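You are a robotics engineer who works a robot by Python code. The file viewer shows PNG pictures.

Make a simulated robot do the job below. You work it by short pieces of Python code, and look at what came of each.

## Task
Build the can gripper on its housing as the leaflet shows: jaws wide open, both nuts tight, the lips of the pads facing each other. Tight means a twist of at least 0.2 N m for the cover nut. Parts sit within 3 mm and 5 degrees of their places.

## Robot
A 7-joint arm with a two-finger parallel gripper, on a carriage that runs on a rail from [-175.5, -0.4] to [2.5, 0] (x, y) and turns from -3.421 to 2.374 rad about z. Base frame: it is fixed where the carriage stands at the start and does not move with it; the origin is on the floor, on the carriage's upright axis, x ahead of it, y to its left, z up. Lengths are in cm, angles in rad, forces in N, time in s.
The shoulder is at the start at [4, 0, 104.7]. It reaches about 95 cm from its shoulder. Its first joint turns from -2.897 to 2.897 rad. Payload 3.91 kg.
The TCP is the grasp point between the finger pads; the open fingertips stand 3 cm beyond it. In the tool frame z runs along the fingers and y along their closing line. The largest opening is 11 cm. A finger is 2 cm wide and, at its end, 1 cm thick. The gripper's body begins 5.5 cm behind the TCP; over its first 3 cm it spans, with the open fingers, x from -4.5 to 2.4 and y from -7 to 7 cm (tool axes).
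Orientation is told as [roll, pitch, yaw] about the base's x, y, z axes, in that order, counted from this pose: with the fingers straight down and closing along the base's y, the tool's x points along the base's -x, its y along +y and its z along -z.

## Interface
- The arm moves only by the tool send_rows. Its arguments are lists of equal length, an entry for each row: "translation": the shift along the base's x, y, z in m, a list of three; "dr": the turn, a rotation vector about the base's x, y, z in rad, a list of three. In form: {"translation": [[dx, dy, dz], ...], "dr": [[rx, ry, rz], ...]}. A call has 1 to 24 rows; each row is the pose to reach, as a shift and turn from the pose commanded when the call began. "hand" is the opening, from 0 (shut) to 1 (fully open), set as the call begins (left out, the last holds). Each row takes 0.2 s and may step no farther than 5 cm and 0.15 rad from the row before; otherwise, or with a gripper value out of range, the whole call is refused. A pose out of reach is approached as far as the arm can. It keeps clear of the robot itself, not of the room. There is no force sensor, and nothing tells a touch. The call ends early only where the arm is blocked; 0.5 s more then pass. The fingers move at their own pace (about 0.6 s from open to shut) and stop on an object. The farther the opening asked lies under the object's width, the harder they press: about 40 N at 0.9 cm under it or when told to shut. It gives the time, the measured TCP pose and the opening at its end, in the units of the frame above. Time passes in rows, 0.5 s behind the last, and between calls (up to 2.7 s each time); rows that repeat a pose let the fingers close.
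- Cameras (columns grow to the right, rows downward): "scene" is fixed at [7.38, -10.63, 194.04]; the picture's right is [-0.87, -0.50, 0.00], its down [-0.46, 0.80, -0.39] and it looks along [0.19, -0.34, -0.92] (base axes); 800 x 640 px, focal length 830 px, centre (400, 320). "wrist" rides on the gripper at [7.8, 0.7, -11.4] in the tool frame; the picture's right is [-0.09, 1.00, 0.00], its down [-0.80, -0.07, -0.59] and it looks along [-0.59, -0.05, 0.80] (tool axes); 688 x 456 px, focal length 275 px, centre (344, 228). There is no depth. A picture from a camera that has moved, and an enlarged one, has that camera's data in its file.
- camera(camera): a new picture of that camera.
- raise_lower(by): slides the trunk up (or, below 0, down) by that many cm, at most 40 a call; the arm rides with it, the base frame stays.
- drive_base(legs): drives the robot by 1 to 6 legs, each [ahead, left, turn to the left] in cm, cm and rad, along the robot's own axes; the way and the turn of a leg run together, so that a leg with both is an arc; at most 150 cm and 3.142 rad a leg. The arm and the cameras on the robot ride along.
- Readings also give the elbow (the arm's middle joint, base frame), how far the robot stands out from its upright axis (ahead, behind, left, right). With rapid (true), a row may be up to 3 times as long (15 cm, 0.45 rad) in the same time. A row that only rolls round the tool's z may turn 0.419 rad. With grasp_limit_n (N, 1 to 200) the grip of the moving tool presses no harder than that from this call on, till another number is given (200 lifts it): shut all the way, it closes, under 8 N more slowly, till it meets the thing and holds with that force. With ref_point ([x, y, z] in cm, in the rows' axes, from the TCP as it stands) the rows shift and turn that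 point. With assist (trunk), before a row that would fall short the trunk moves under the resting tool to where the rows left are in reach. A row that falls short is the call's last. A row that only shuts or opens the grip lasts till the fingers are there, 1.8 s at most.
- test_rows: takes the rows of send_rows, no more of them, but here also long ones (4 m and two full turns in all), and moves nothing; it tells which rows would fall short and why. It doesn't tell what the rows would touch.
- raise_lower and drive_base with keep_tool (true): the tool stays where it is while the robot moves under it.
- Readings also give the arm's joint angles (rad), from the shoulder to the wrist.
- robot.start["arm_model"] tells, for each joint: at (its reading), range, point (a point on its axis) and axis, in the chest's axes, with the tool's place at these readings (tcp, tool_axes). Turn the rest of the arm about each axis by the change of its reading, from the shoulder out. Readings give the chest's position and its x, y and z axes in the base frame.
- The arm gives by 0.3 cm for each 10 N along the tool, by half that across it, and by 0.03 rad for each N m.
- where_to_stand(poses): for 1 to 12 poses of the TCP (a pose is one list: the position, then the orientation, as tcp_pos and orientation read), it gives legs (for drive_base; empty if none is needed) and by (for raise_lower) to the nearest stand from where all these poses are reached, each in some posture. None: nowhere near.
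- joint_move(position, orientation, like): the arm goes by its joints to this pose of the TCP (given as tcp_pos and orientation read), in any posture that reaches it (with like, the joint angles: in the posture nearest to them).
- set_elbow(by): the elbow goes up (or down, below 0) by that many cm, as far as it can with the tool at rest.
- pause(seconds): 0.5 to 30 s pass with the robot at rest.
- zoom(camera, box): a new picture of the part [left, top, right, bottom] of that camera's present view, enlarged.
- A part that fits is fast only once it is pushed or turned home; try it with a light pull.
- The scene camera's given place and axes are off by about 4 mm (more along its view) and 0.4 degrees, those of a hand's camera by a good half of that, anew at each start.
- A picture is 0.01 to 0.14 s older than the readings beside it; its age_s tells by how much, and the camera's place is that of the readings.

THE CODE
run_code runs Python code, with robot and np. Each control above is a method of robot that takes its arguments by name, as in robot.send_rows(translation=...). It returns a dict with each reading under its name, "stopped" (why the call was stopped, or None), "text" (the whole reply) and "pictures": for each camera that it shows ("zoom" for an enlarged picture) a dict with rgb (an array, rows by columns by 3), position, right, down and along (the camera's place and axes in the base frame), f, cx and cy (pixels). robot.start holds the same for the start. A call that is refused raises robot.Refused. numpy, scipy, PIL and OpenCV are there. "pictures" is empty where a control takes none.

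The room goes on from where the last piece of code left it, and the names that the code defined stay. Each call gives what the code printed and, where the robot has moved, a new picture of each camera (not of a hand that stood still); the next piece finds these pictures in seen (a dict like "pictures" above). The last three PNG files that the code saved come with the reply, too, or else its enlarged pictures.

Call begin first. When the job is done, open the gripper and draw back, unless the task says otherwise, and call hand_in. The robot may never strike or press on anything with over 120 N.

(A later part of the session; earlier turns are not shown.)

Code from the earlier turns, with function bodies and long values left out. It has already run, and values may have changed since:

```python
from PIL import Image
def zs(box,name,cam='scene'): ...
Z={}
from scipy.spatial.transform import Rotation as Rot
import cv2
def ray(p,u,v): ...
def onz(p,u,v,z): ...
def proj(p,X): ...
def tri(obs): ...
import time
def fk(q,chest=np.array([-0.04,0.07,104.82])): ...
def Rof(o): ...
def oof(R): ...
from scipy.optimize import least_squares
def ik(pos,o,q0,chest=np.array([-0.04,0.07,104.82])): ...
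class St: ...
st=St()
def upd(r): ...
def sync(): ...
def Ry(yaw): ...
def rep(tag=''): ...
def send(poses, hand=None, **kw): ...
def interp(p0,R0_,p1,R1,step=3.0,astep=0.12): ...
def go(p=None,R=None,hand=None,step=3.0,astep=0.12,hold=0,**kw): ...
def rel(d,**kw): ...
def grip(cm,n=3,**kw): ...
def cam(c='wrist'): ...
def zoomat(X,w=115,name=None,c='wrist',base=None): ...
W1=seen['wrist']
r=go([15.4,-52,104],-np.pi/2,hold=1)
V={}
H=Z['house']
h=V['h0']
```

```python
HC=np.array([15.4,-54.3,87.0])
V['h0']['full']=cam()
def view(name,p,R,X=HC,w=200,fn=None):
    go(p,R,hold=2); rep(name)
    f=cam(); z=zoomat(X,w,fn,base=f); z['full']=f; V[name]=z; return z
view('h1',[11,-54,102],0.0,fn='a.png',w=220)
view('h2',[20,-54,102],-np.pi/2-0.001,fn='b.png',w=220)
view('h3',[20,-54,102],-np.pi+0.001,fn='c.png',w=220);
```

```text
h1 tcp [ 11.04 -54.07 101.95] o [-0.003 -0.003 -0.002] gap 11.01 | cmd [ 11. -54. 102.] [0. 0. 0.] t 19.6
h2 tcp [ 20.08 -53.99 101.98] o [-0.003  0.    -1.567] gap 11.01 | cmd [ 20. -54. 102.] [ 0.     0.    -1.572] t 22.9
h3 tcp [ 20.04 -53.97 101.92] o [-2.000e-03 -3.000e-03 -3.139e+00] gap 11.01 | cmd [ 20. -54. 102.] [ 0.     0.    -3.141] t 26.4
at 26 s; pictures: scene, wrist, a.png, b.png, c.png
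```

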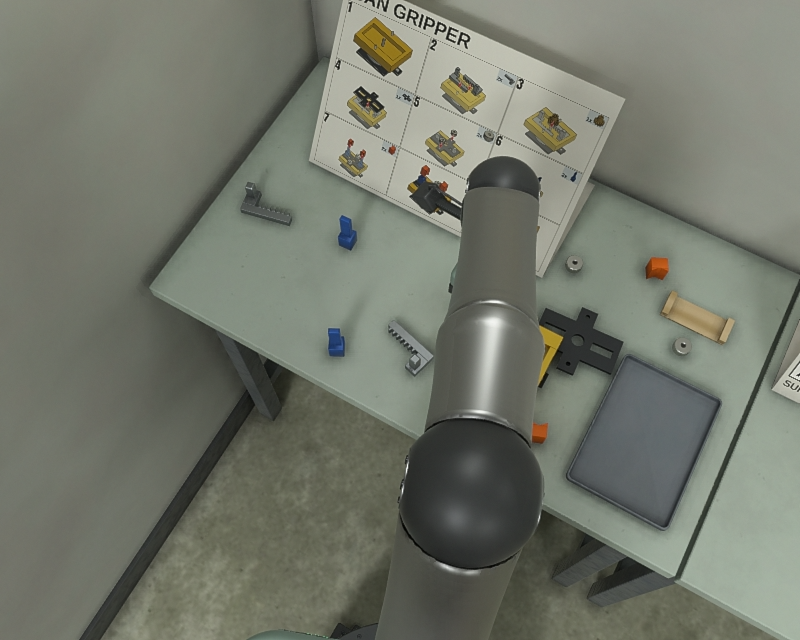

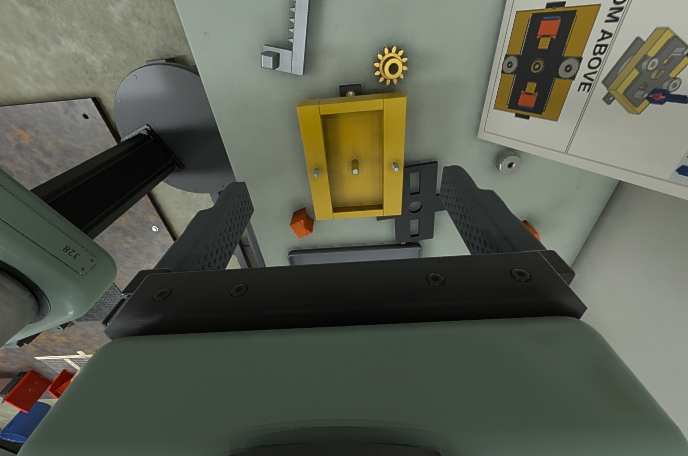

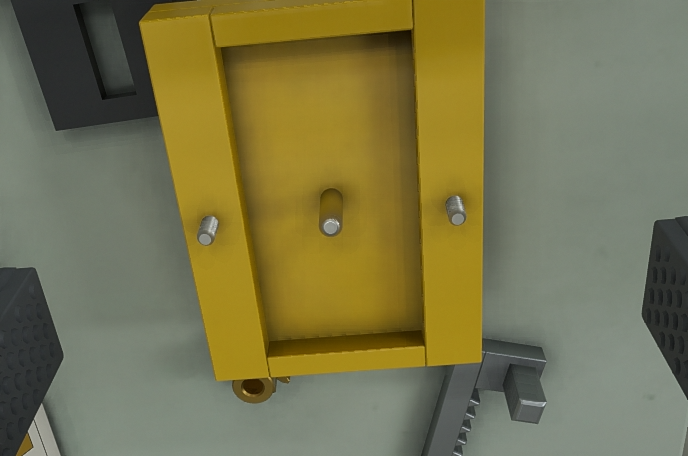

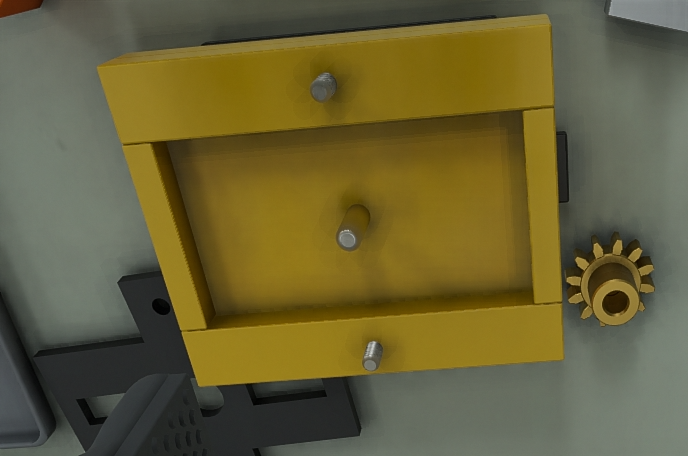

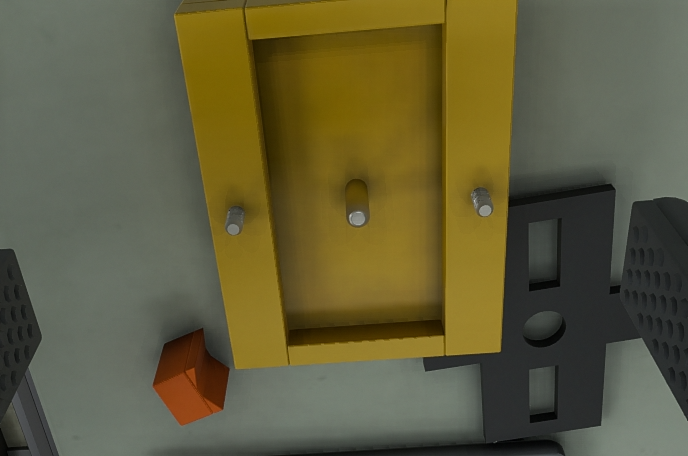

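```python
# names: F/N = far/near (-y/+y), L/R = +x/-x
OBS={
'pin':{'h0':(345.5,222),'h1':(331,227),'h2':(347.5,239),'h3':(357,218),'S':(378,307)},
'sN':{'h0':(334.5,78.5),'h1':(457.5,217.5),'h2':(320,91.5),'h3':(233.5,228),'S':(305,438)},
'sF':{'h0':(357.5,345.5),'h1':(205,239),'h2':(370.5,364.5),'h3':(485,210),'S':(450,176)},
'cFL':{'h0':(547,340),'h1':(217,380),'h2':(563,359),'S':(243,58)},
'cFR':{'h0':(175,369),'h1':(140,21),'h2':(199,386),'h3':(501,352),'S':(683,280)},
'cNL':{'h0':(561,13),'h1':(481,363),'h2':(551,25),'h3':(175,14),'S':(60,369)},
'cNR':{'h0':(108,54),'h2':(97,67),'h3':(235,368),'S':(509,604)},
'gear':{'h0':(594,281),'h1':(252,386),'h2':(616,303),'S':(150,85)},
}
V['S']=Z['house']
PT={}
for n,o in OBS.items():
    X,e=tri([(V[k],*uv) for k,uv in o.items() if k!='S']);PT[n]=X;print(n,X.round(2),e,'scene',(proj(V['S'],X)-o['S']).round(1))
for k in ['h0','h1','h2','h3']:
    z=V[k]; Rc=np.array([z['right'],z['down'],z['along']]).T
    print(k,(z['tR'].T@(z['position']-z['tp'])).round(3),(z['tR'].T@Rc).round(4).tolist())
```

```text
pin [ 15.44 -54.74  86.7 ] [array([ 1.3, -1.3]), array([-0.6, -1.3]), array([2.5, 0.5]), array([-0.1,  2.7])] scene [  8.7 -11.1]
sN [ 15.47 -50.55  86.76] [array([ 0.3, -1.4]), array([-0.7, -0.8]), array([3. , 0.6]), array([-0.2,  2.4])] scene [  7.2 -11.9]
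sF [ 15.44 -58.98  86.81] [array([ 0.5, -0.4]), array([-0.6, -1.2]), array([2.4, 0.4]), array([-0.9,  2.1])] scene [ 10.  -11.7]
cFL [ 21.93 -59.86  85.74] [array([-1. , -1.7]), array([-0.3,  0.6]), array([0.4, 1.2])] scene [ 10.7 -14.3]
cFR [  8.84 -59.93  85.54] [array([-0.3, -0.9]), array([-2.1, -0.4]), array([1.8, 0.8]), array([-1.7,  1. ])] scene [ 10.9 -11. ]
cNL [ 22.07 -49.63  85.59] [array([ 2.2, -2.9]), array([-1.3, -1.3]), array([3. , 1.6]), array([-0.3,  3.8])] scene [  7.2 -17. ]
cNR [  8.88 -49.55  85.49] [array([-1. , -1.2]), array([ 2.8, -0.1]), array([0.7, 1.5])] scene [ 8.9 -8.9]
gear [ 24.06 -59.02  83.19] [array([-0.5, -0.8]), array([0.2, 0.1]), array([0.4, 1. ])] scene [ 12.2 -13.1]
h0 [  7.685   0.864 -11.425] [[-0.0903, -0.8015, -0.5911], [0.9959, -0.0725, -0.0537], [0.0001, -0.5935, 0.8048]]
h1 [  7.578   0.851 -11.415] [[-0.0881, -0.8005, -0.5927], [0.9961, -0.0718, -0.0511], [-0.0016, -0.5949, 0.8037]]
h2 [  7.687   0.745 -11.322] [[-0.0882, -0.8017, -0.5912], [0.9962, -0.0707, -0.0527], [0.0004, -0.5936, 0.8048]]
h3 [  8.014   0.758 -11.466] [[-0.0882, -0.8007, -0.5925], [0.9962, -0.0702, -0.0535], [0.0013, -0.5949, 0.8038]]
at 26 s; pictures: none, as the robot has not moved
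```

```python
P=np.array([15.4,-54.5,96.0])
go([15.4,-54.5,102],-np.pi/2)
go(P,hold=1)
f=cam();u,v=proj(f,PT['pin']);box=[int(u-57),int(v-38),int(u+58),int(v+38)]
ref=None;log=[]
for d in [(2,0,0),(-2,0,0),(0,2,0),(0,-2,0),(0,0,3),(2,0,0),(0,0,3),(0,0,-1.5)]:
    go(P+np.array(d));go(P,hold=2)
    z=robot.zoom(camera='wrist',box=box)['pictures']['zoom']
    g=cv2.cvtColor(z['rgb'],cv2.COLOR_RGB2GRAY).astype(np.float32)
    if ref is None: ref=g;T=g[228-45:228+45,344-45:344+45]
    m=cv2.matchTemplate(g,T,cv2.TM_CCOEFF_NORMED);_,mx,_,loc=cv2.minMaxLoc(m)
    print(d,'tcp',(st.p-P).round(2),(oof(st.R)-[0,0,-np.pi/2]).round(4),'cam',(z['position']-P).round(2),'pred',proj(z,PT['pin']).round(1),'seen',np.array(loc)+45,round(mx,3),st.q)
print(z['f']);Image.fromarray(z['rgb']).save('a.png')
```

```text
(2, 0, 0) tcp [ 0.11 -0.02  0.06] [ 0.003  -0.002   0.0058] cam [ 0.81  7.8  11.44] pred [342.6 219.8] seen [344 228] 1.0 [ 0.408  0.529  0.38   1.747 -0.241  0.909  0.415]
(-2, 0, 0) tcp [-0.04  0.06 -0.16] [ 0.001  -0.002   0.0058] cam [ 0.74  7.7  11.4 ] pred [351.8 217.3] seen [350 232] 0.916 [ 0.426  0.536  0.405  1.749 -0.258  0.908  0.429]
(0, 2, 0) tcp [ 0.09 -0.01  0.  ] [0.001  0.     0.0058] cam [ 0.82  7.71 11.54] pred [344.9 213.2] seen [337 229] 0.947 [ 0.419  0.536  0.4    1.745 -0.255  0.911  0.428]
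(0, -2, 0) tcp [ 0.12  0.33 -0.04] [ 0.001  -0.002   0.0058] cam [ 0.9   7.89 11.43] pred [337.7 228.1] seen [336 237] 0.97 [ 0.415  0.532  0.394  1.751 -0.251  0.908  0.426]
(0, 0, 3) tcp [0.09 0.09 0.14] [ 0.001  -0.002   0.0058] cam [ 1.01  7.78 11.54] pred [332.6 218.4] seen [333 229] 0.909 [ 0.408  0.532  0.386  1.745 -0.246  0.909  0.422]
(2, 0, 0) tcp [ 0.26  0.11 -0.02] [ 0.003  -0.002   0.0058] cam [ 0.98  7.7  11.36] pred [331.5 216.8] seen [333 241] 0.904 [ 0.405  0.531  0.382  1.751 -0.241  0.904  0.421]
(0, 0, 3) tcp [ 0.27  0.26 -0.19] [ 0.001  -0.002   0.0058] cam [ 1.05  7.71 11.23] pred [328.5 221.8] seen [330 245] 0.963 [ 0.417  0.534  0.4    1.751 -0.255  0.908  0.431]
(0, 0, -1.5) tcp [ 0.11  0.1  -0.1 ] [ 0.001  -0.003   0.0038] cam [ 0.99  7.87 11.33] pred [329.8 228.6] seen [337 244] 0.923 [ 0.417  0.531  0.396  1.752 -0.251  0.906  0.428]
1644.0
at 42 s; pictures: scene, wrist, a.png
```

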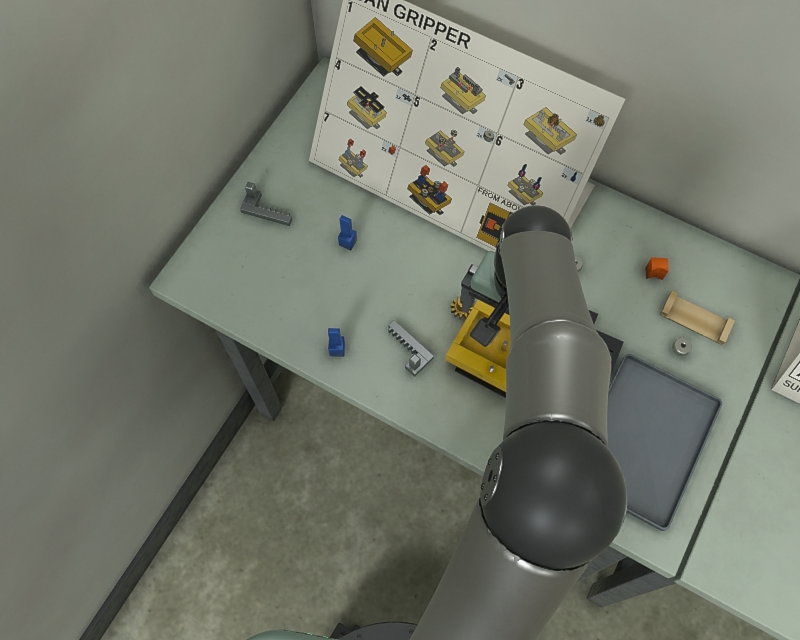

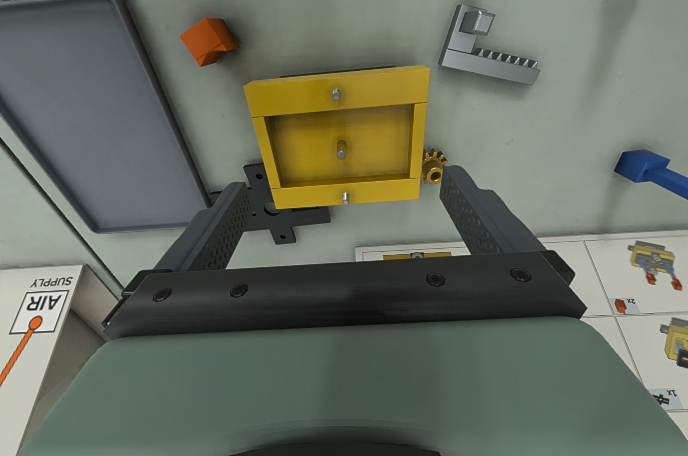

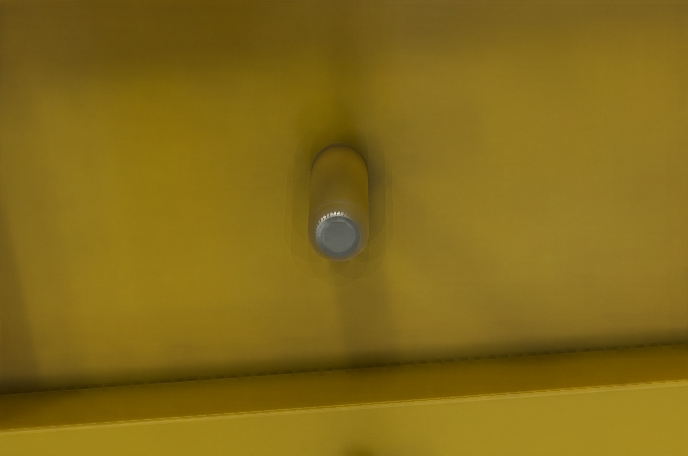

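```python
from scipy.ndimage import map_coordinates, gaussian_filter
def rect(x0,x1,y0,y1): return np.array([[x0,y0],[x1,y0],[x1,y1],[x0,y1]],float)
def circ(cx,cy,r,n=24):
    a=np.arange(n)*2*np.pi/n; return np.c_[cx+r*np.cos(a),cy+r*np.sin(a)]
class Model:
    def __init__(s): s.sol=[];s.seg=[];s.cyl=[]
    def solid(s,poly,z0,z1): s.sol.append((np.array(poly,float),z0,z1))
    def line(s,a,b,n=8): s.seg.append((np.array(a,float),np.array(b,float),n))
    def loop(s,poly,z,n=8):
        for i in range(len(poly)): s.line([*poly[i],z],[*poly[(i+1)%len(poly)],z],n)
    def verts(s,poly,z0,z1,n=5):
        for p in poly: s.line([*p,z0],[*p,z1],n)
    def box(s,poly,z0,z1,n=8,top=True,bot=True,ver=True):
        s.solid(poly,z0,z1)
        if top: s.loop(poly,z1,n)
        if bot: s.loop(poly,z0,n)
        if ver: s.verts(poly,z0,z1,n)
    def circle(s,cx,cy,r,z,n=20):
        s.loop(circ(cx,cy,r/np.cos(np.pi/n),n),z,1)
    def cylinder(s,cx,cy,r,z0,z1,top=True,bot=True,n=20,ns=5):
        s.solid(circ(cx,cy,r*0.97,16),z0,z1); s.cyl.append((cx,cy,r,z0,z1,ns))
        if top: s.circle(cx,cy,r,z1,n)
        if bot: s.circle(cx,cy,r,z0,n)
    def samples(s,c):
        P=[];T=[]
        segs=list(s.seg)
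        for cx,cy,r,z0,z1,ns in s.cyl:
            d=c[:2]-[cx,cy];D=np.linalg.norm(d);a0=np.arctan2(d[1],d[0]);da=np.arccos(min(r/max(D,1e-6),0.999))
            for sg in(-1,1):
                x,y=cx+r*np.cos(a0+sg*da),cy+r*np.sin(a0+sg*da); segs.append((np.array([x,y,z0]),np.array([x,y,z1]),ns))
        for a,b,n in segs:
            t=(0.08+0.84*(np.arange(n)+.5)/n)[:,None];P.append(a+(b-a)*t);T.append(np.tile((b-a)/(np.linalg.norm(b-a)+1e-9),(n,1)))
        return np.vstack(P),np.vstack(T)
    def visible(s,P,c,eps=0.015):
        vis=np.ones(len(P),bool);D=c-P
        for poly,z0,z1 in s.sol:
            e=np.roll(poly,-1,0)-poly;n=np.c_[e[:,1],-e[:,0]];n/=np.linalg.norm(n,axis=1)[:,None]
            if np.sum(poly[:,0]*np.roll(poly[:,1],-1)-poly[:,1]*np.roll(poly[:,0],-1))<0:n=-n
            N=np.vstack([np.c_[n,np.zeros(len(n))],[0,0,1],[0,0,-1]]);b=np.r_[(n*poly).sum(1),z1,-z0]-eps
            num=b[None]-P@N.T;den=D@N.T
            with np.errstate(divide='ignore',invalid='ignore'): t=num/den
            tin=np.where(den<0,t,-np.inf).max(1);tout=np.where(den>0,t,np.inf).min(1)
            par=((den==0)&(num<0)).any(1)
            vis&=~((np.maximum(tin,0)<np.minimum(tout,1))&~par)
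        return vis
def pose(x,y,z,yaw,rx=0,ry=0):
    return Rot.from_euler('xyz',[rx,ry,yaw]).as_matrix(),np.array([x,y,z],float)
def camR(p): return np.array([p['right'],p['down'],p['along']]).T
def withpose(p,R,t):
    q=dict(p);q['right'],q['down'],q['along']=R[:,0],R[:,1],R[:,2];q['position']=t;return q
def adj(p,d):
    R=camR(p);U,_,Vt=np.linalg.svd(R);R=U@Vt
    return withpose(p,R@Rot.from_rotvec(d[3:6]).as_matrix(),np.array(p['position'])+R@d[:3])
def prep(p,sig=1.0):
    if '_g' not in p:
        im=np.sqrt(p['rgb'].astype(np.float32)+8)*16
        p['_g']=gaussian_filter(im,(sig,sig,0))
    return p['_g']
def msamp(p,items):
    # items: list of (Model,(R,t)); returns world points, tangents
    Ps=[];Ts=[]
    for m,(R,t) in items:
        P,T=m.samples(R.T@(p['position']-t));Ps.append(P@R.T+t);Ts.append(T@R.T)
    return np.vstack(Ps),np.vstack(Ts)
def mvis(p,items,P):
    v=np.ones(len(P),bool)
    for m,(R,t) in items: v&=m.visible((P-t)@R,R.T@(p['position']-t))
    return v
def search(p,items,k,thr=2.0,occ=()):
    g=prep(p);P,T=msamp(p,items);v=mvis(p,list(items)+list(occ),P)
    uv=proj(p,P);tt=proj(p,P+T*0.01)-uv;L=np.linalg.norm(tt,axis=1);tt/=L[:,None]+1e-12;n=np.c_[-tt[:,1],tt[:,0]]
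    H,W=g.shape[:2];v&=(uv[:,0]>k+2)&(uv[:,0]<W-k-3)&(uv[:,1]>k+2)&(uv[:,1]<H-k-3)
    idx=np.where(v)[0];s=np.arange(-k-.5,k+.51,0.5)
    prof=0
    for o in(-2,0,2):
        q=uv[idx,None,:]+n[idx,None,:]*s[None,:,None]+tt[idx,None,:]*o-0.5
        prof=prof+np.stack([map_coordinates(g[...,c],[q[...,1],q[...,0]],order=1,mode='nearest') for c in range(3)],-1)/3
    G=np.linalg.norm(prof[:,2:]-prof[:,:-2],axis=2);s2=s[1:-1]
    pk=np.zeros_like(G,bool);pk[:,1:-1]=(G[:,1:-1]>=G[:,:-2])&(G[:,1:-1]>=G[:,2:])
    sc=np.sqrt(G)*pk*np.exp(-0.5*(s2/(0.7*k))**2)
    j=np.clip(sc.argmax(1),1,len(s2)-2);a=np.arange(len(j))
    y0,y1,y2=G[a,j-1],G[a,j],G[a,j+1];off=s2[j]+0.5*np.clip(0.5*(y0-y2)/(y0-2*y1+y2-1e-9),-1,1)
    ok=(y1>thr)&(sc.max(1)>0)
    idx=idx[ok];return idx,uv[idx]+n[idx]*off[ok,None],n[idx]
def efit(build,x0,sig,ks=(10,6,4,3),thr=2.0,verbose=True,extra=None):
    # build(x)-> list of (picture, items[, occluders])
    x0=np.array(x0,float);x=x0.copy();sig=np.array(sig,float)
    for k in ks:
        M=[search(b[0],b[1],k,thr,b[2] if len(b)>2 else ()) for b in build(x)]
        def res(y,raw=False):
            xx=x0+y*sig;out=[]
            for b,(idx,q,n) in zip(build(xx),M):
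                P,_=msamp(b[0],b[1]);out.append(((proj(b[0],P[idx])-q)*n).sum(1))
            if raw: return out
            r=np.concatenate(out);c=max(1.0,k/4)
            r=np.sign(r)*c*np.sqrt(np.log1p((r/c)**2))/2.0
            return np.r_[r,y,extra(xx) if extra else []]
        s=least_squares(res,(x-x0)/sig,max_nfev=8,diff_step=None);x=x0+s.x*sig
    rr=res(s.x,True)
    sd=np.sqrt(np.diag(np.linalg.inv(s.jac.T@s.jac)))*sig
    if verbose: print('n',[len(r) for r in rr],'med',[round(float(np.median(abs(r))),2) if len(r) else None for r in rr])
    return x,sd
def overlay(p,items,name=None,occ=(),scale=1,col=(255,0,255),im=None,gain=1.0):
    if im is None:
        im=cv2.resize(p['rgb'],None,fx=scale,fy=scale,interpolation=cv2.INTER_CUBIC)
        if gain!=1: im=(255*(im/255.)**(1/gain)).astype(np.uint8)
    P,T=msamp(p,items);v=mvis(p,list(items)+list(occ),P)
    for u in proj(p,P[v]):
        if abs(u).max()<5000: cv2.circle(im,(int((u[0]*scale-.5)*16),int((u[1]*scale-.5)*16)),int(16*1.2),col,-1,cv2.LINE_AA,4)
    if name: Image.fromarray(im).save(name)
    return im
def housing(d):
    L,W,l,w,dep,rp,hp,sy,rs,hs=d;m=Model()
    m.loop(rect(-L/2,L/2,-W/2,W/2),0,14);m.loop(rect(-l/2,l/2,-w/2,w/2),0,14);m.loop(rect(-l/2,l/2,-w/2,w/2),-dep,8)
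    for r in (rect(-L/2,L/2,w/2,W/2),rect(-L/2,L/2,-W/2,-w/2),rect(-L/2,-l/2,-W/2,W/2),rect(l/2,L/2,-W/2,W/2)): m.solid(r,-2,0)
    m.cylinder(0,0,rp,-dep,hp-0.12,top=True,n=12)
    for s in(-1,1): m.cylinder(0,s*sy,rs,0,hs-0.08,top=True,bot=False,n=12,ns=3)
    return m
for n,a,b in [('iFR',(215,47),(301,None)),]: pass
print(tri([(V['h1'],215,47),(V['h3'],445,336),(V['h2'],207,329)]))
print(tri([(V['h1'],425,346),(V['h3'],248,39),(V['h2'],523,111)]))
print(tri([(V['h1'],331,199),(V['h3'],357,190),(V['h2'],357,216)]))
```

```text
(array([  9.76073099, -57.77291873,  85.54724499]), [array([-1. , -0.9]), array([-1.2,  1.1]), array([1.9, 0.2])])
(array([ 21.16162893, -51.73478294,  85.52006242]), [array([-0.9, -0.9]), array([-0.3,  3.1]), array([ 3.7, -1. ])])
(array([ 15.44029587, -54.76653216,  84.3380101 ]), [array([-0.4, -1.3]), array([-1.3,  2. ]), array([3.2, 0.8])])
at 42 s; pictures: none, as the robot has not moved
```

```python
HC=np.array([15.45,-54.75,85.5])
def Rt(yaw,rv): return Rot.from_rotvec(rv).as_matrix()@Ry(yaw)
view('h4',[15.4,-54.5,96],-np.pi/2,X=HC,w=240)
view('h5',[15.4,-47,98],Rt(-np.pi/2,[-0.45,0,0]),X=HC,w=220,fn='a.png')
view('h6',[9,-54,98],Rt(0,[0,-0.45,0]),X=HC,w=240,fn='b.png')
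view('h7',[15,-54,99],Rt(-0.6,[0,0,0]),X=HC,w=260)
view('h8',[15,-55,99],Rt(-2.4,[0,0,0]),X=HC,w=260)
view('h9',[22,-54,98],Rt(-np.pi,[0,0.45,0]),X=HC,w=240,fn='c.png');
```

```text
h4 tcp [ 15.51 -54.41  95.89] o [ 1.000e-03 -3.000e-03 -1.567e+00] gap 11.01 | cmd [ 15.4 -54.5  96. ] [ 0.     0.    -1.571] t 42.3
h5 tcp [ 15.45 -46.97  97.93] o [ 0.    -0.452 -1.57 ] gap 11.01 | cmd [ 15.4 -47.   98. ] [-0.    -0.45  -1.571] t 43.7
h6 tcp [  9.08 -53.93  98.05] o [-0.003 -0.45   0.004] gap 11.01 | cmd [  9. -54.  98.] [ 0.   -0.45  0.  ] t 47.2
h7 tcp [ 15.18 -54.04  98.89] o [-0.002  0.    -0.597] gap 11.01 | cmd [ 15. -54.  99.] [ 0.   0.  -0.6] t 49.0
h8 tcp [ 14.89 -54.91  98.93] o [ 0.     0.005 -2.401] gap 11.01 | cmd [ 15. -55.  99.] [ 0.   0.  -2.4] t 52.5
h9 tcp [ 22.01 -53.85  97.72] o [-2.000e-03 -4.490e-01  3.141e+00] gap 11.01 | cmd [ 22. -54.  98.] [-0.    -0.45   3.142] t 54.6
at 55 s; pictures: scene, wrist, a.png, b.png, c.png
```

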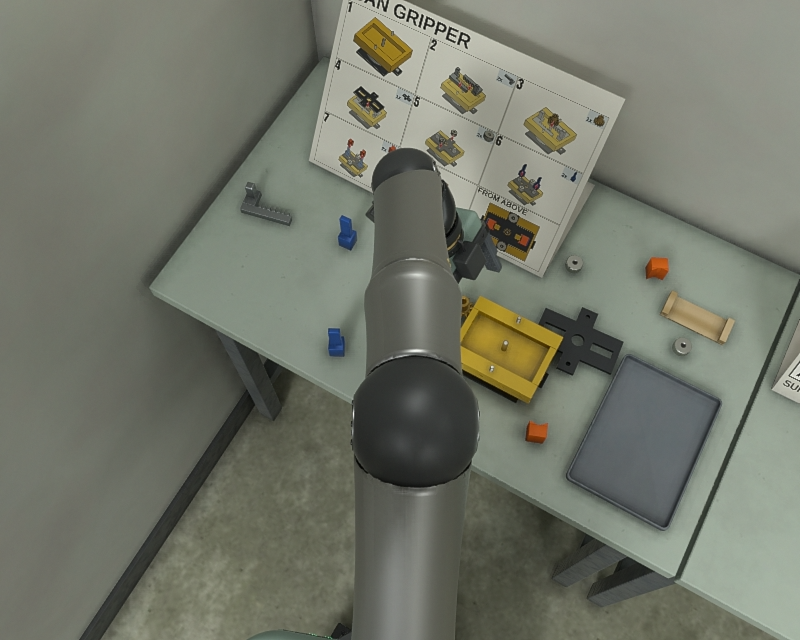

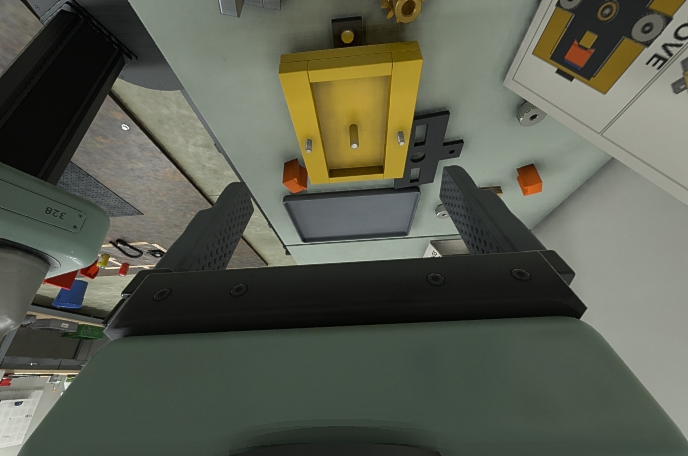

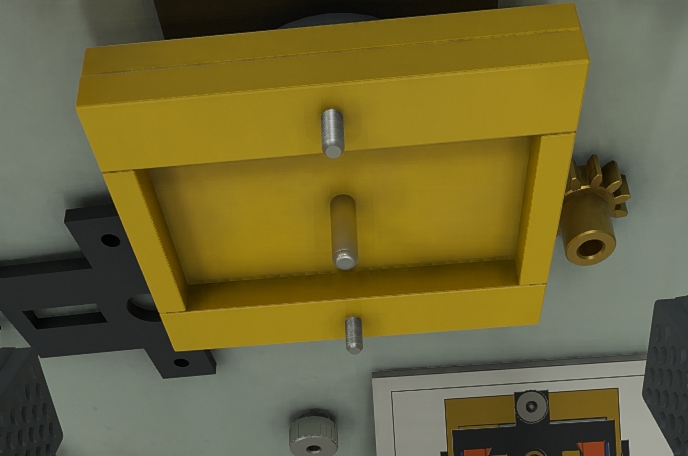

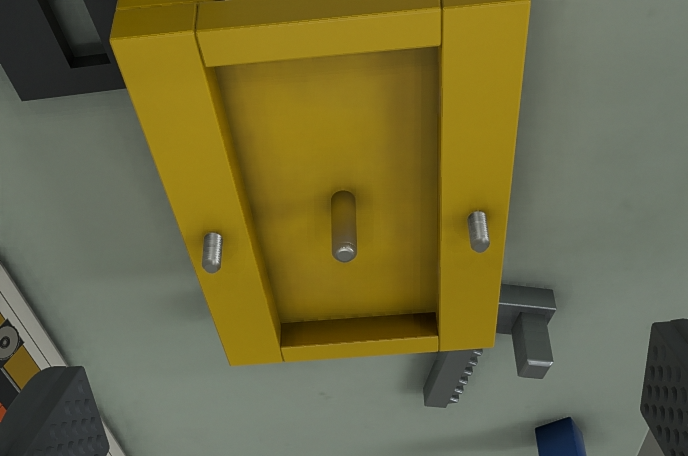

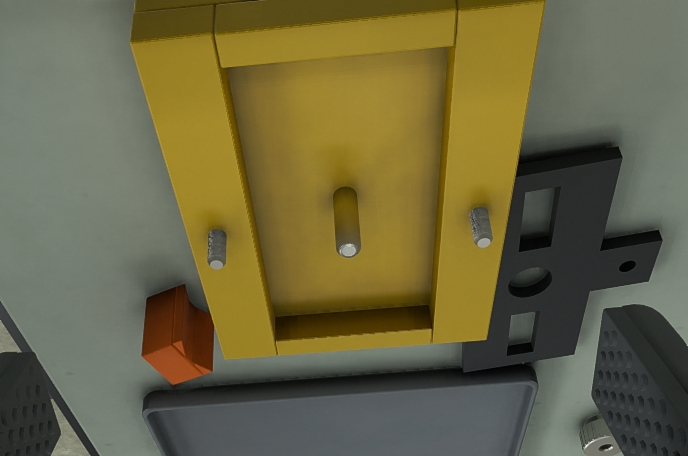

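```python
keys=['h%d'%i for i in range(10)]
for k in keys: prep(V[k])
hd0=[13.15,10.35,11.4,6.04,1.2,0.4,1.2,4.2,0.3,1.25]
def build(x):
    m=housing(x[4:14]);ps=pose(*x[:4]);out=[]
    for i,k in enumerate(keys):
        out.append((adj(adj(V[k],x[14:20]),x[20+6*i:26+6*i]),[(m,ps)]))
    return out
x0=np.r_[15.45,-54.75,85.53,0,hd0,np.zeros(6),np.zeros(60)]
sig=np.r_[.3,.3,.3,.02,[.1]*10,[.25]*3,[.005]*3,([.05]*3+[.0012]*3)*10]
t=time.time();x,sd=efit(build,x0,sig,ks=(10,6,4,3));print(time.time()-t)
np.set_printoptions(suppress=True,linewidth=160)
print(x[:4].round(4),sd[:4].round(3));print(x[4:14].round(3),sd[4:14].round(3));print(x[14:20].round(4),sd[14:20].round(4));print(x[20:].reshape(-1,6).round(4))
B=build(x);overlay(*B[5],'a.png',scale=1.5);overlay(*B[4],'b.png',scale=1.5);
```

```text
n [201, 192, 199, 186, 194, 198, 197, 184, 192, 201] med [0.26, 0.28, 0.25, 0.21, 0.26, 0.24, 0.35, 0.33, 0.24, 0.32]
84.89702343940735
[ 15.4849 -54.8262  85.5296   0.0003] [0.022 0.022 0.084 0.004]
[13.142 10.357 11.288  6.101  1.186  0.403  1.129  4.198  0.286  1.288] [0.047 0.037 0.04  0.023 0.015 0.005 0.022 0.016 0.005 0.017]
[-0.0037  0.035   0.2195  0.0028  0.0008 -0.0032] [0.0599 0.0753 0.0999 0.0013 0.0027 0.0027]
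[[ 0.0371  0.0074 -0.0268  0.0001  0.0008 -0.0001]
 [-0.0595  0.0056 -0.0174  0.     -0.001  -0.0003]
 [ 0.0657  0.0271 -0.0091 -0.0005  0.001   0.0004]
 [ 0.0351  0.0309  0.023  -0.0003  0.0006  0.    ]
 [-0.0349 -0.0229 -0.019   0.0005 -0.0005 -0.0002]
 [ 0.0479 -0.0537 -0.0442  0.0007  0.0006  0.0004]
 [-0.0381  0.0169  0.0561 -0.0001 -0.0005 -0.0004]
 [-0.004  -0.0823  0.0024  0.0013 -0.0002  0.0001]
 [-0.0318  0.0187  0.0495 -0.0003 -0.0005  0.0001]
 [-0.0176  0.0538 -0.0058 -0.0013 -0.0002 -0.0001]]
at 55 s; pictures: a.png, b.png
```

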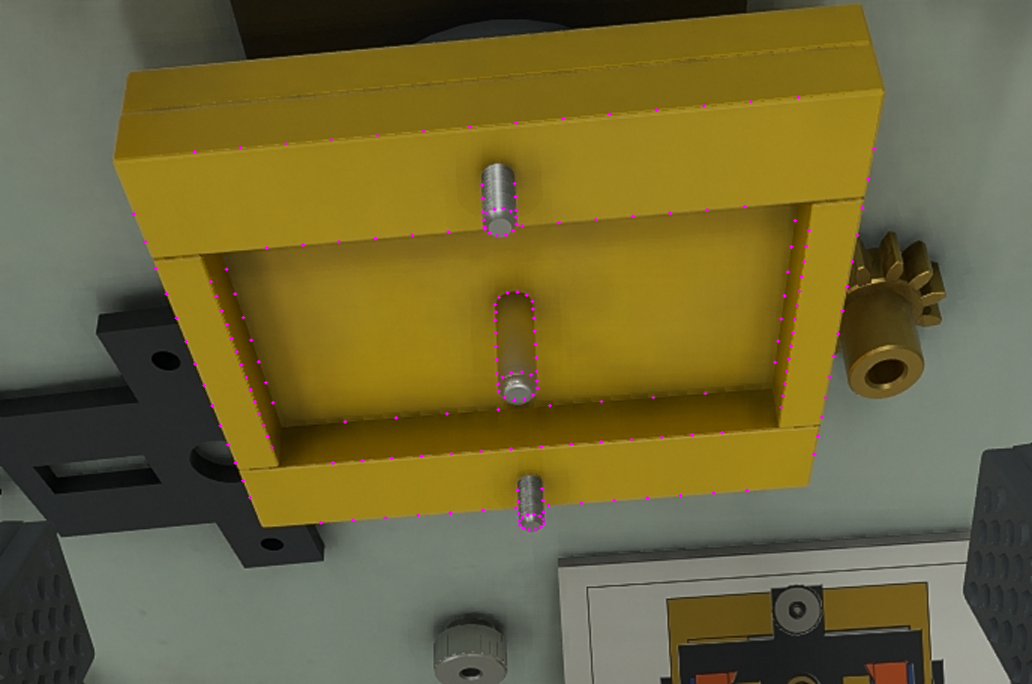

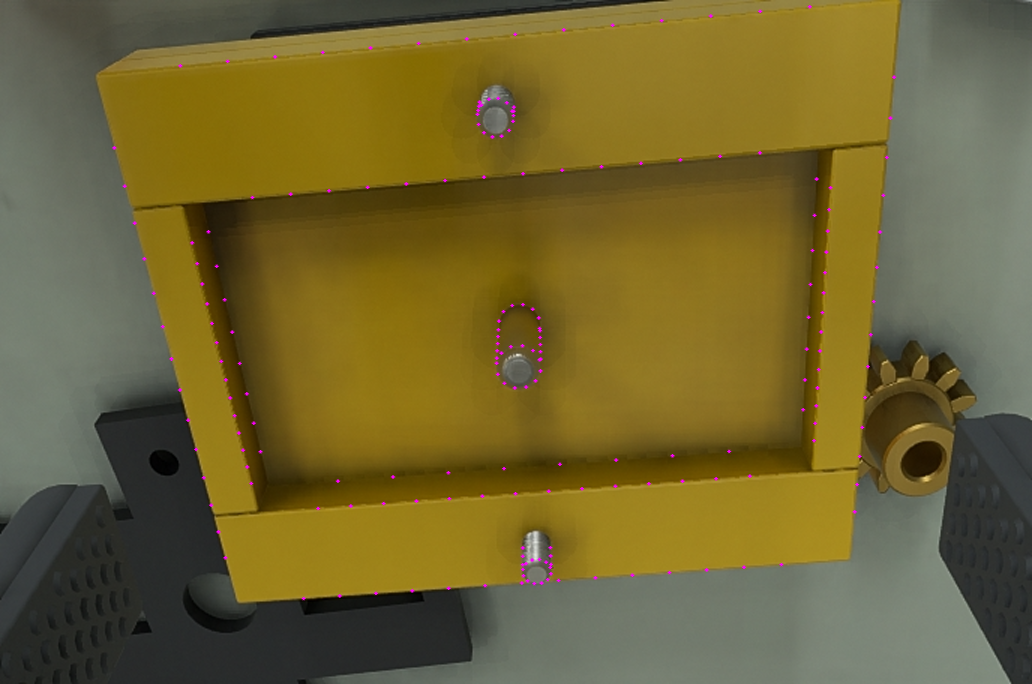

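```python
HE=x[14:20].copy();HD=x[4:14].copy();HP=x[:4].copy();HM=housing(HD);HPOSE=pose(*HP)
def wz(X,w,fn=None,f=None):
    z=zoomat(X,w,fn,base=f); z=adj(z,HE); return z
def multi(name,p,R,targets):
    go(p,R,hold=2); rep(name); f=cam()
    for k,(X,w,fn) in targets.items(): V[k+name]=wz(X,w,fn,f)
RK1=np.array([27,-50.5,81]);GE=np.array([24.06,-59.05,81.5])
go([26,-54,98],-np.pi+0.001)
multi('A',[28,-54,93],-np.pi+0.001,{'r':(RK1,180,'a.png'),'g':(GE,115,None)})
multi('B',[27,-52,93],-np.pi/2,{'r':(RK1,180,'b.png'),'g':(GE,115,'c.png')})
```

```text
A tcp [ 27.99 -53.98  93.06] o [-0.001 -0.003 -3.139] gap 11.01 | cmd [ 28. -54.  93.] [ 0.     0.    -3.141] t 57.0
B tcp [ 27.07 -51.93  92.95] o [ 0.001 -0.003 -1.568] gap 11.01 | cmd [ 27. -52.  93.] [ 0.     0.    -1.571] t 60.2
at 60 s; pictures: scene, wrist, a.png, b.png, c.png
```

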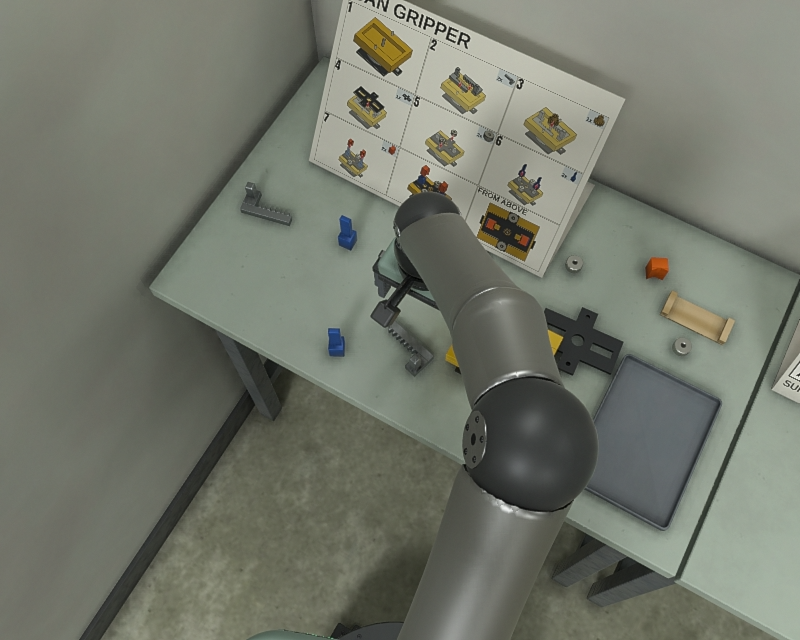

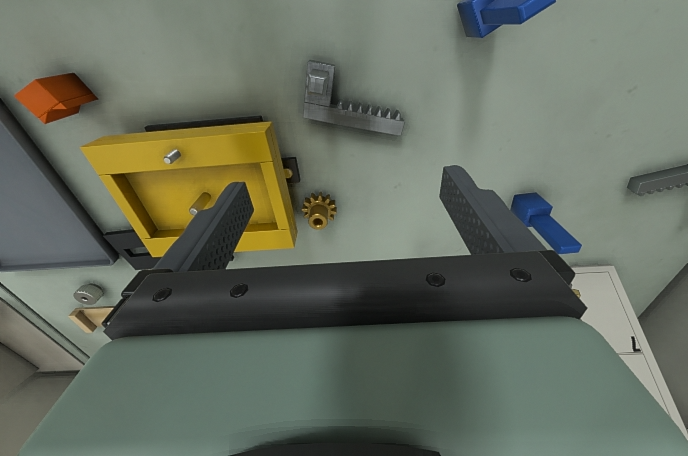

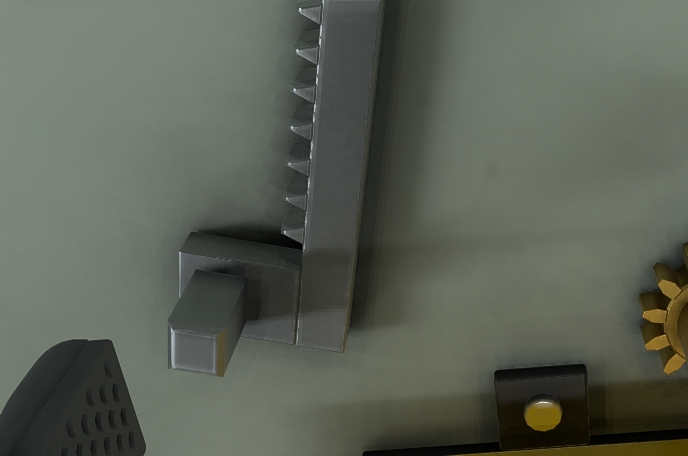

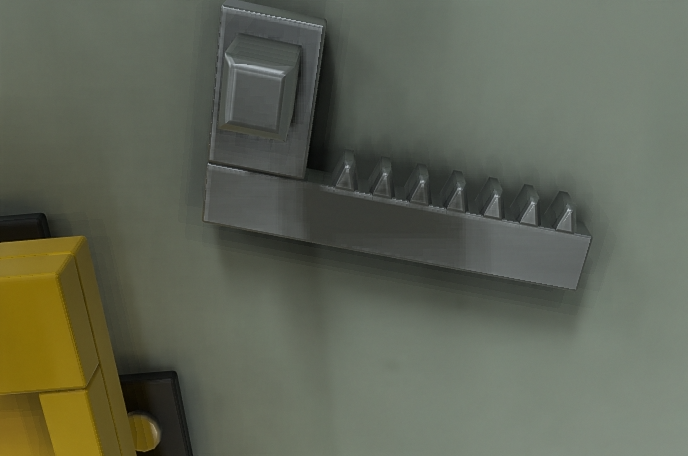

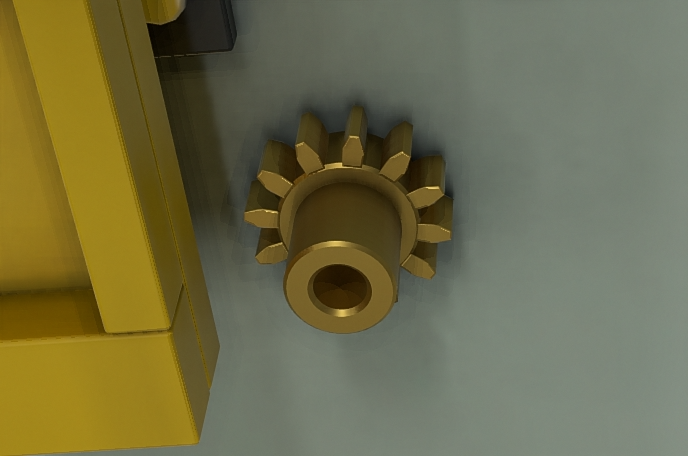

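```python
A_,B_=V['rA'],V['rB']
for n,a,b in [('barcorner',(343,351),(203,221)),('joint',(297,345),(207,163)),('joint2',(301,268),(305,179)),('foot',(179,252),(325,27)),('posttop',(193,351),(254,98)),('footb',(190,233),(325,20))]:
    X,e=tri([(A_,*a),(B_,*b)]);print(n,X.round(2),e)
for uv in [(576,289),(591,237),(222,6),(345,190),(383,196),(419,202),(455,210),(491,218),(527,225),(563,231),(348,168),(566,209)]: print(uv,onz(B_,*uv,81.15).round(2))
G=V['gB']
for uv,z in [((340,288),83.1),((284,288),83.1),((397,288),83.1),((314,288),83.1),((367,288),83.1),((354,137),81.1),((244,215),81.1),((452,235),81.1)]: print(uv,onz(G,*uv,z).round(2))
Image.fromarray(V['gA']['rgb']).save('a.png')
```

```text
barcorner [ 24.1  -50.03  81.47] [array([-0.1, -0.1]), array([-0.1,  0.1])]
joint [ 24.36 -48.94  81.45] [array([-0.5, -0.6]), array([-0.6,  0.7])]
joint2 [ 26.3  -49.41  81.44] [array([-0.7, -0.7]), array([-0.8,  0.8])]
foot [ 26.97 -46.75  81.59] [array([-1.1, -1. ]), array([-1.2,  1.3])]
posttop [ 25.77 -47.4   84.25] [array([-0., -0.]), array([-0.,  0.])]
footb [ 26.96 -46.74  80.44] [array([-0.5, -0.5]), array([-0.5,  0.6])]
(576, 289) [ 31.97 -52.19  81.15]
(591, 237) [ 32.25 -51.11  81.15]
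(222, 6) [ 25.07 -46.28  81.15]
(345, 190) [ 27.1  -49.74  81.15]
(383, 196) [ 27.88 -49.92  81.15]
(419, 202) [ 28.62 -50.1   81.15]
(455, 210) [ 29.37 -50.32  81.15]
(491, 218) [ 30.12 -50.55  81.15]
(527, 225) [ 30.88 -50.75  81.15]
(563, 231) [ 31.65 -50.94  81.15]
(348, 168) [ 27.2  -49.32  81.15]
(566, 209) [ 31.7  -50.49  81.15]
(340, 288) [ 24.15 -59.1   83.1 ]
(284, 288) [ 23.27 -59.03  83.1 ]
(397, 288) [ 25.05 -59.18  83.1 ]
(314, 288) [ 23.74 -59.07  83.1 ]
(367, 288) [ 24.58 -59.14  83.1 ]
(354, 137) [ 24.44 -57.54  81.1 ]
(244, 215) [ 22.41 -58.88  81.1 ]
(452, 235) [ 25.84 -59.56  81.1 ]
at 60 s; pictures: a.png
```

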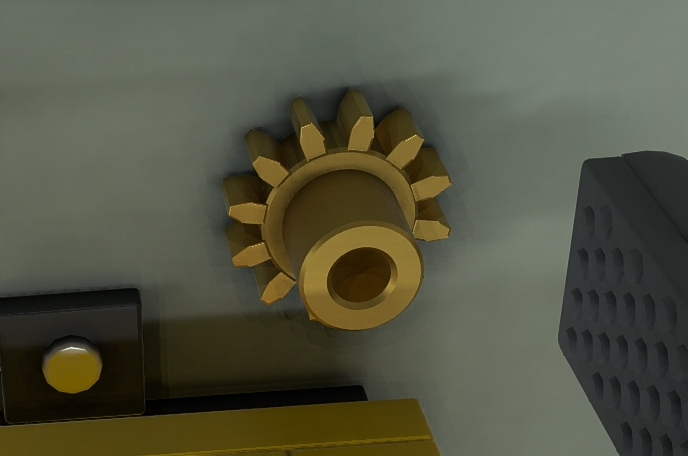

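```python
def rack(d,teeth=True):
    x0,x1,yb,yj,fx,fy,h,px,py,hp,t0,ty,th=d;m=Model()
    m.solid(rect(x0,x1,yb,yj),0,h);m.solid(rect(x0,fx,yj,fy),0,h)
    poly=np.array([[x0,yb],[x1,yb],[x1,yj],[fx,yj],[fx,fy],[x0,fy]])
    m.loop(poly,h,10);m.loop(poly,0,6);m.verts(poly,0,h,3)
    r=rect(-px/2,px/2,-py/2,py/2);c=0.15
    m.box(r,h,hp-c,5,bot=False);m.loop(rect(-px/2+c,px/2-c,-py/2+c,py/2-c),hp,4)
    if teeth:
      for k in range(7):
        xx=t0+k*np.pi*0.25;tp=np.array([[xx-0.24,yj],[xx+0.24,yj],[xx+0.06,ty],[xx-0.06,ty]]);m.solid(tp,0,th)
        m.line([*tp[1],th],[*tp[2],th],2);m.line([*tp[0],th],[*tp[3],th],2)
    return m
def gear(d):
    rh,hh,rb,rr,hd_,ro,ht=d;m=Model()
    m.cylinder(0,0,rh,hd_,hh-0.06,n=24);m.circle(0,0,rb,hh,16);m.solid(circ(0,0,rr,12),0,hd_)
    for k in range(12):
        a=k*np.pi/6;Rm=np.array([[np.cos(a),-np.sin(a)],[np.sin(a),np.cos(a)]])
        tp=np.array([[rr,-.13],[1.45,-.165],[ro,-.06],[ro,.06],[1.45,.165],[rr,.13]])@Rm.T
        m.solid(tp,0,ht)
        for i in range(5): m.line([*tp[i],ht],[*tp[i+1],ht],1)
    return m
for k in ['rA','rB','gA','gB']: prep(V[k])
for k in Z: prep(Z[k])
# scene camera on housing
def build(x): return [(adj(Z['house'],x),[(HM,HPOSE)])]
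xs,sd=efit(build,[0.22,-0.25,0,0,0,0],[.3,.3,.4,.004,.004,.005],ks=(8,5,3));print(xs.round(4));SC=xs
NS=[.05]*3+[.0012]*3
rd0=[-1,7,-3,-1.85,1,0.9,1.15,1.2,1.4,3.95,1.85,-1.3,1.1]
def build(x):
    it=[(rack(x[4:17]),pose(*x[:4]))]
    return [(adj(V['rA'],x[17:23]),it),(adj(V['rB'],x[23:29]),it),(adj(adj(Z['rack1'],SC),np.r_[x[29:31],0,0,0,0]),it)]
x,sd=efit(build,np.r_[25.77,-47.4,80.3,-0.255,rd0,np.zeros(14)],np.r_[.2,.2,.2,.03,[.1]*13,NS,NS,.05,.05],ks=(12,8,5,4,3))
print(x[:4].round(3),x[4:17].round(3),sd[:17].round(3),x[17:].round(3),sep='\n');xr=x
B=build(x);overlay(*B[0],'a.png',scale=1.5,gain=1.3);overlay(*B[1],'b.png',scale=1.5,gain=1.3);overlay(*B[2],'c.png',scale=1.3);
```

```text
n [192] med [0.33]
[ 0.2078 -0.2799  0.2637  0.0017  0.0006  0.005 ]
n [138, 155, 148] med [0.49, 0.6, 0.57]
[ 25.727 -47.416  80.211  -0.259]
[-0.96   7.126 -2.96  -1.836  1.     0.985  1.184  1.204  1.17   3.92   1.825 -1.488  1.164]
[0.033 0.033 0.069 0.003 0.012 0.02  0.016 0.017 0.012 0.011 0.039 0.013 0.015 0.039 0.013 0.028 0.042]
[ 0.008 -0.027 -0.026  0.    -0.     0.    -0.044 -0.013 -0.008  0.    -0.    -0.    -0.003 -0.01 ]
at 60 s; pictures: a.png, b.png, c.png
```

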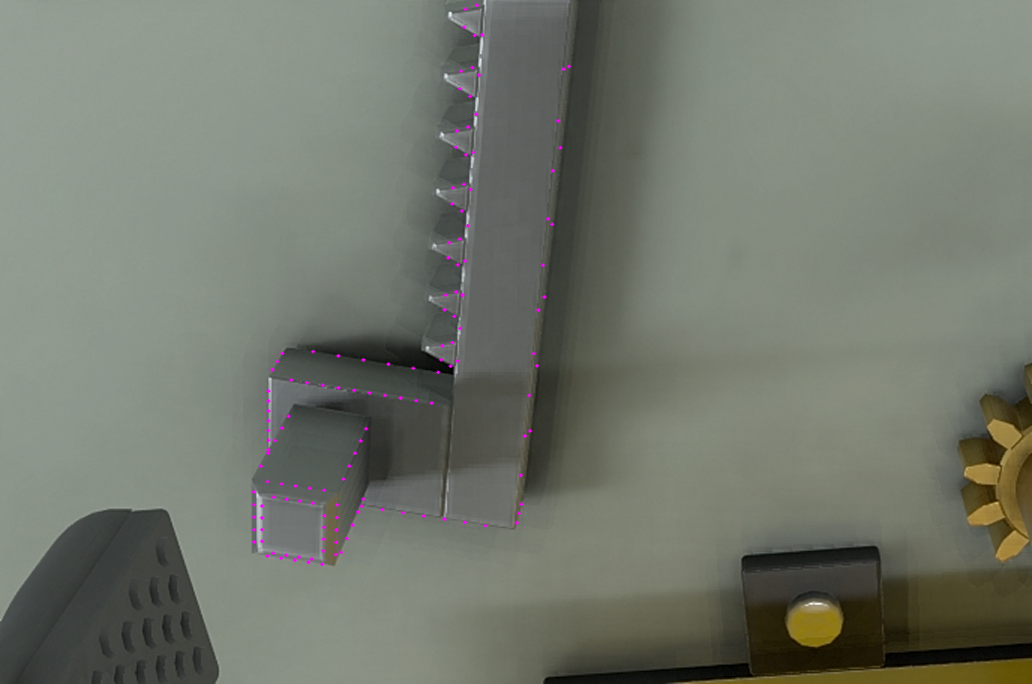

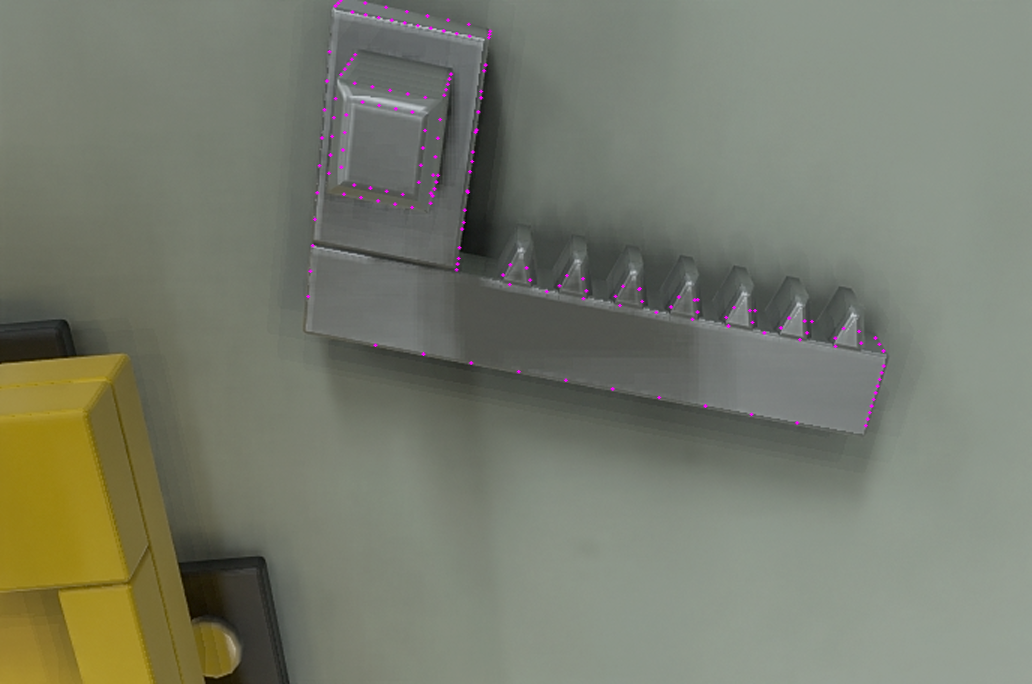

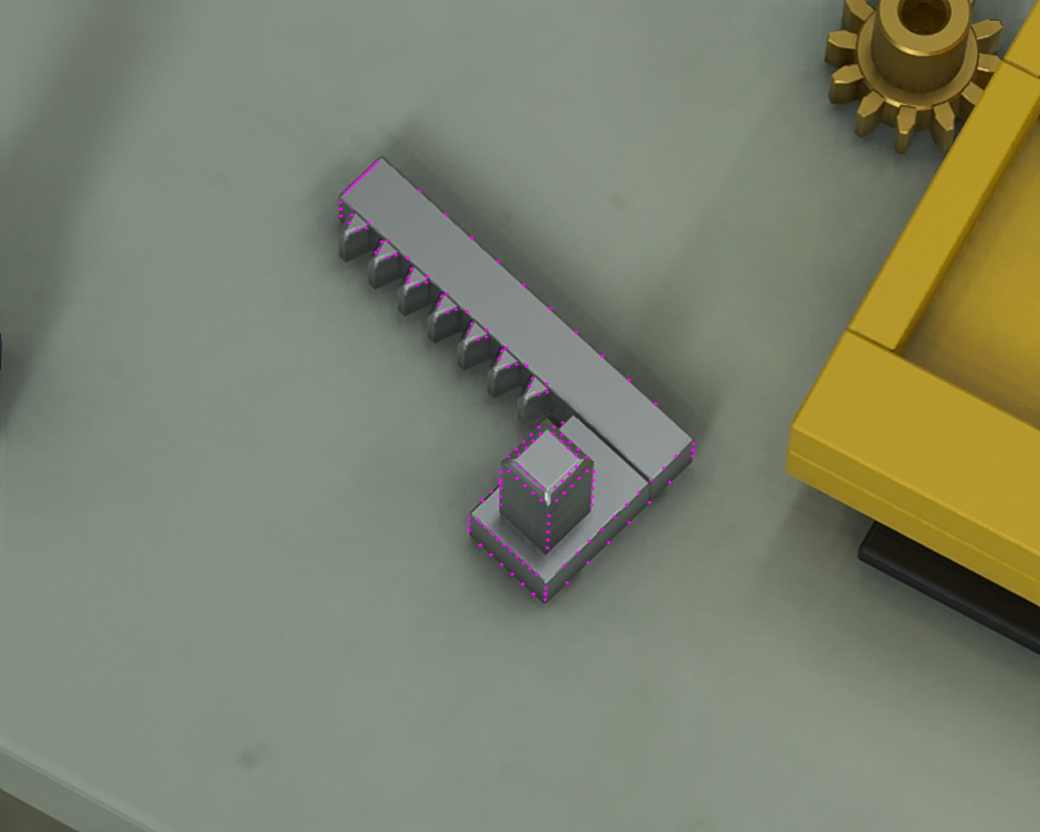

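```python
RD=xr[4:17].copy();RD[0]=-0.98;RD[2]=-2.98;RD[11]=-1.33;RD[8]=1.2;RM=rack(RD);RMn=rack(RD,False);R1P=xr[:4].copy()
def build(x):
    it=[(gear(x[4:11]),pose(*x[:4]))]
    return [(adj(V['gA'],xr[17:23]+x[11:17]),it),(adj(V['gB'],xr[23:29]+x[17:23]),it),(adj(Z['house'],SC),it,[(HM,HPOSE)])]
x,sd=efit(build,np.r_[24.13,-59.15,80.21,1.39,0.9,2.95,0.5,1.15,1.2,1.75,1.2,np.zeros(12)],np.r_[.2,.2,.01,.05,[.1]*7,np.array(NS)/2,np.array(NS)/2],ks=(12,8,5,4,3))
print(x[:4].round(3),x[4:11].round(3),sd[:11].round(3),x[11:].round(3),sep='\n');xg=x
B=build(x);a=overlay(*B[0][:2],scale=1);b=overlay(*B[1][:2],scale=1);Image.fromarray(np.hstack([a,b])).save('a.png')
F1=np.array([37.6,-45.0,83.5])
multi('C',[38,-51,96],-np.pi/2,{'f':(F1,180,'b.png')})
multi('D',[39,-46,96],-np.pi+0.001,{'f':(F1,160,'c.png')})
```

```text
n [113, 109, 110] med [0.32, 0.34, 0.38]
[ 24.111 -59.007  80.21    1.384]
[0.893 3.004 0.503 1.043 1.215 1.725 1.154]
[0.009 0.017 0.01  0.004 0.004 0.034 0.006 0.086 0.039 0.008 0.036]
[ 0.009  0.012 -0.002 -0.     0.     0.    -0.001 -0.019  0.004  0.    -0.     0.   ]
C tcp [ 38.04 -50.91  96.06] o [ 0.001 -0.003 -1.57 ] gap 11.01 | cmd [ 38. -51.  96.] [ 0.     0.    -1.571] t 61.5
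D tcp [ 38.98 -45.9   95.91] o [ 0.001 -0.003 -3.14 ] gap 11.01 | cmd [ 39. -46.  96.] [ 0.     0.    -3.141] t 64.8
at 65 s; pictures: scene, wrist, a.png, b.png, c.png
```

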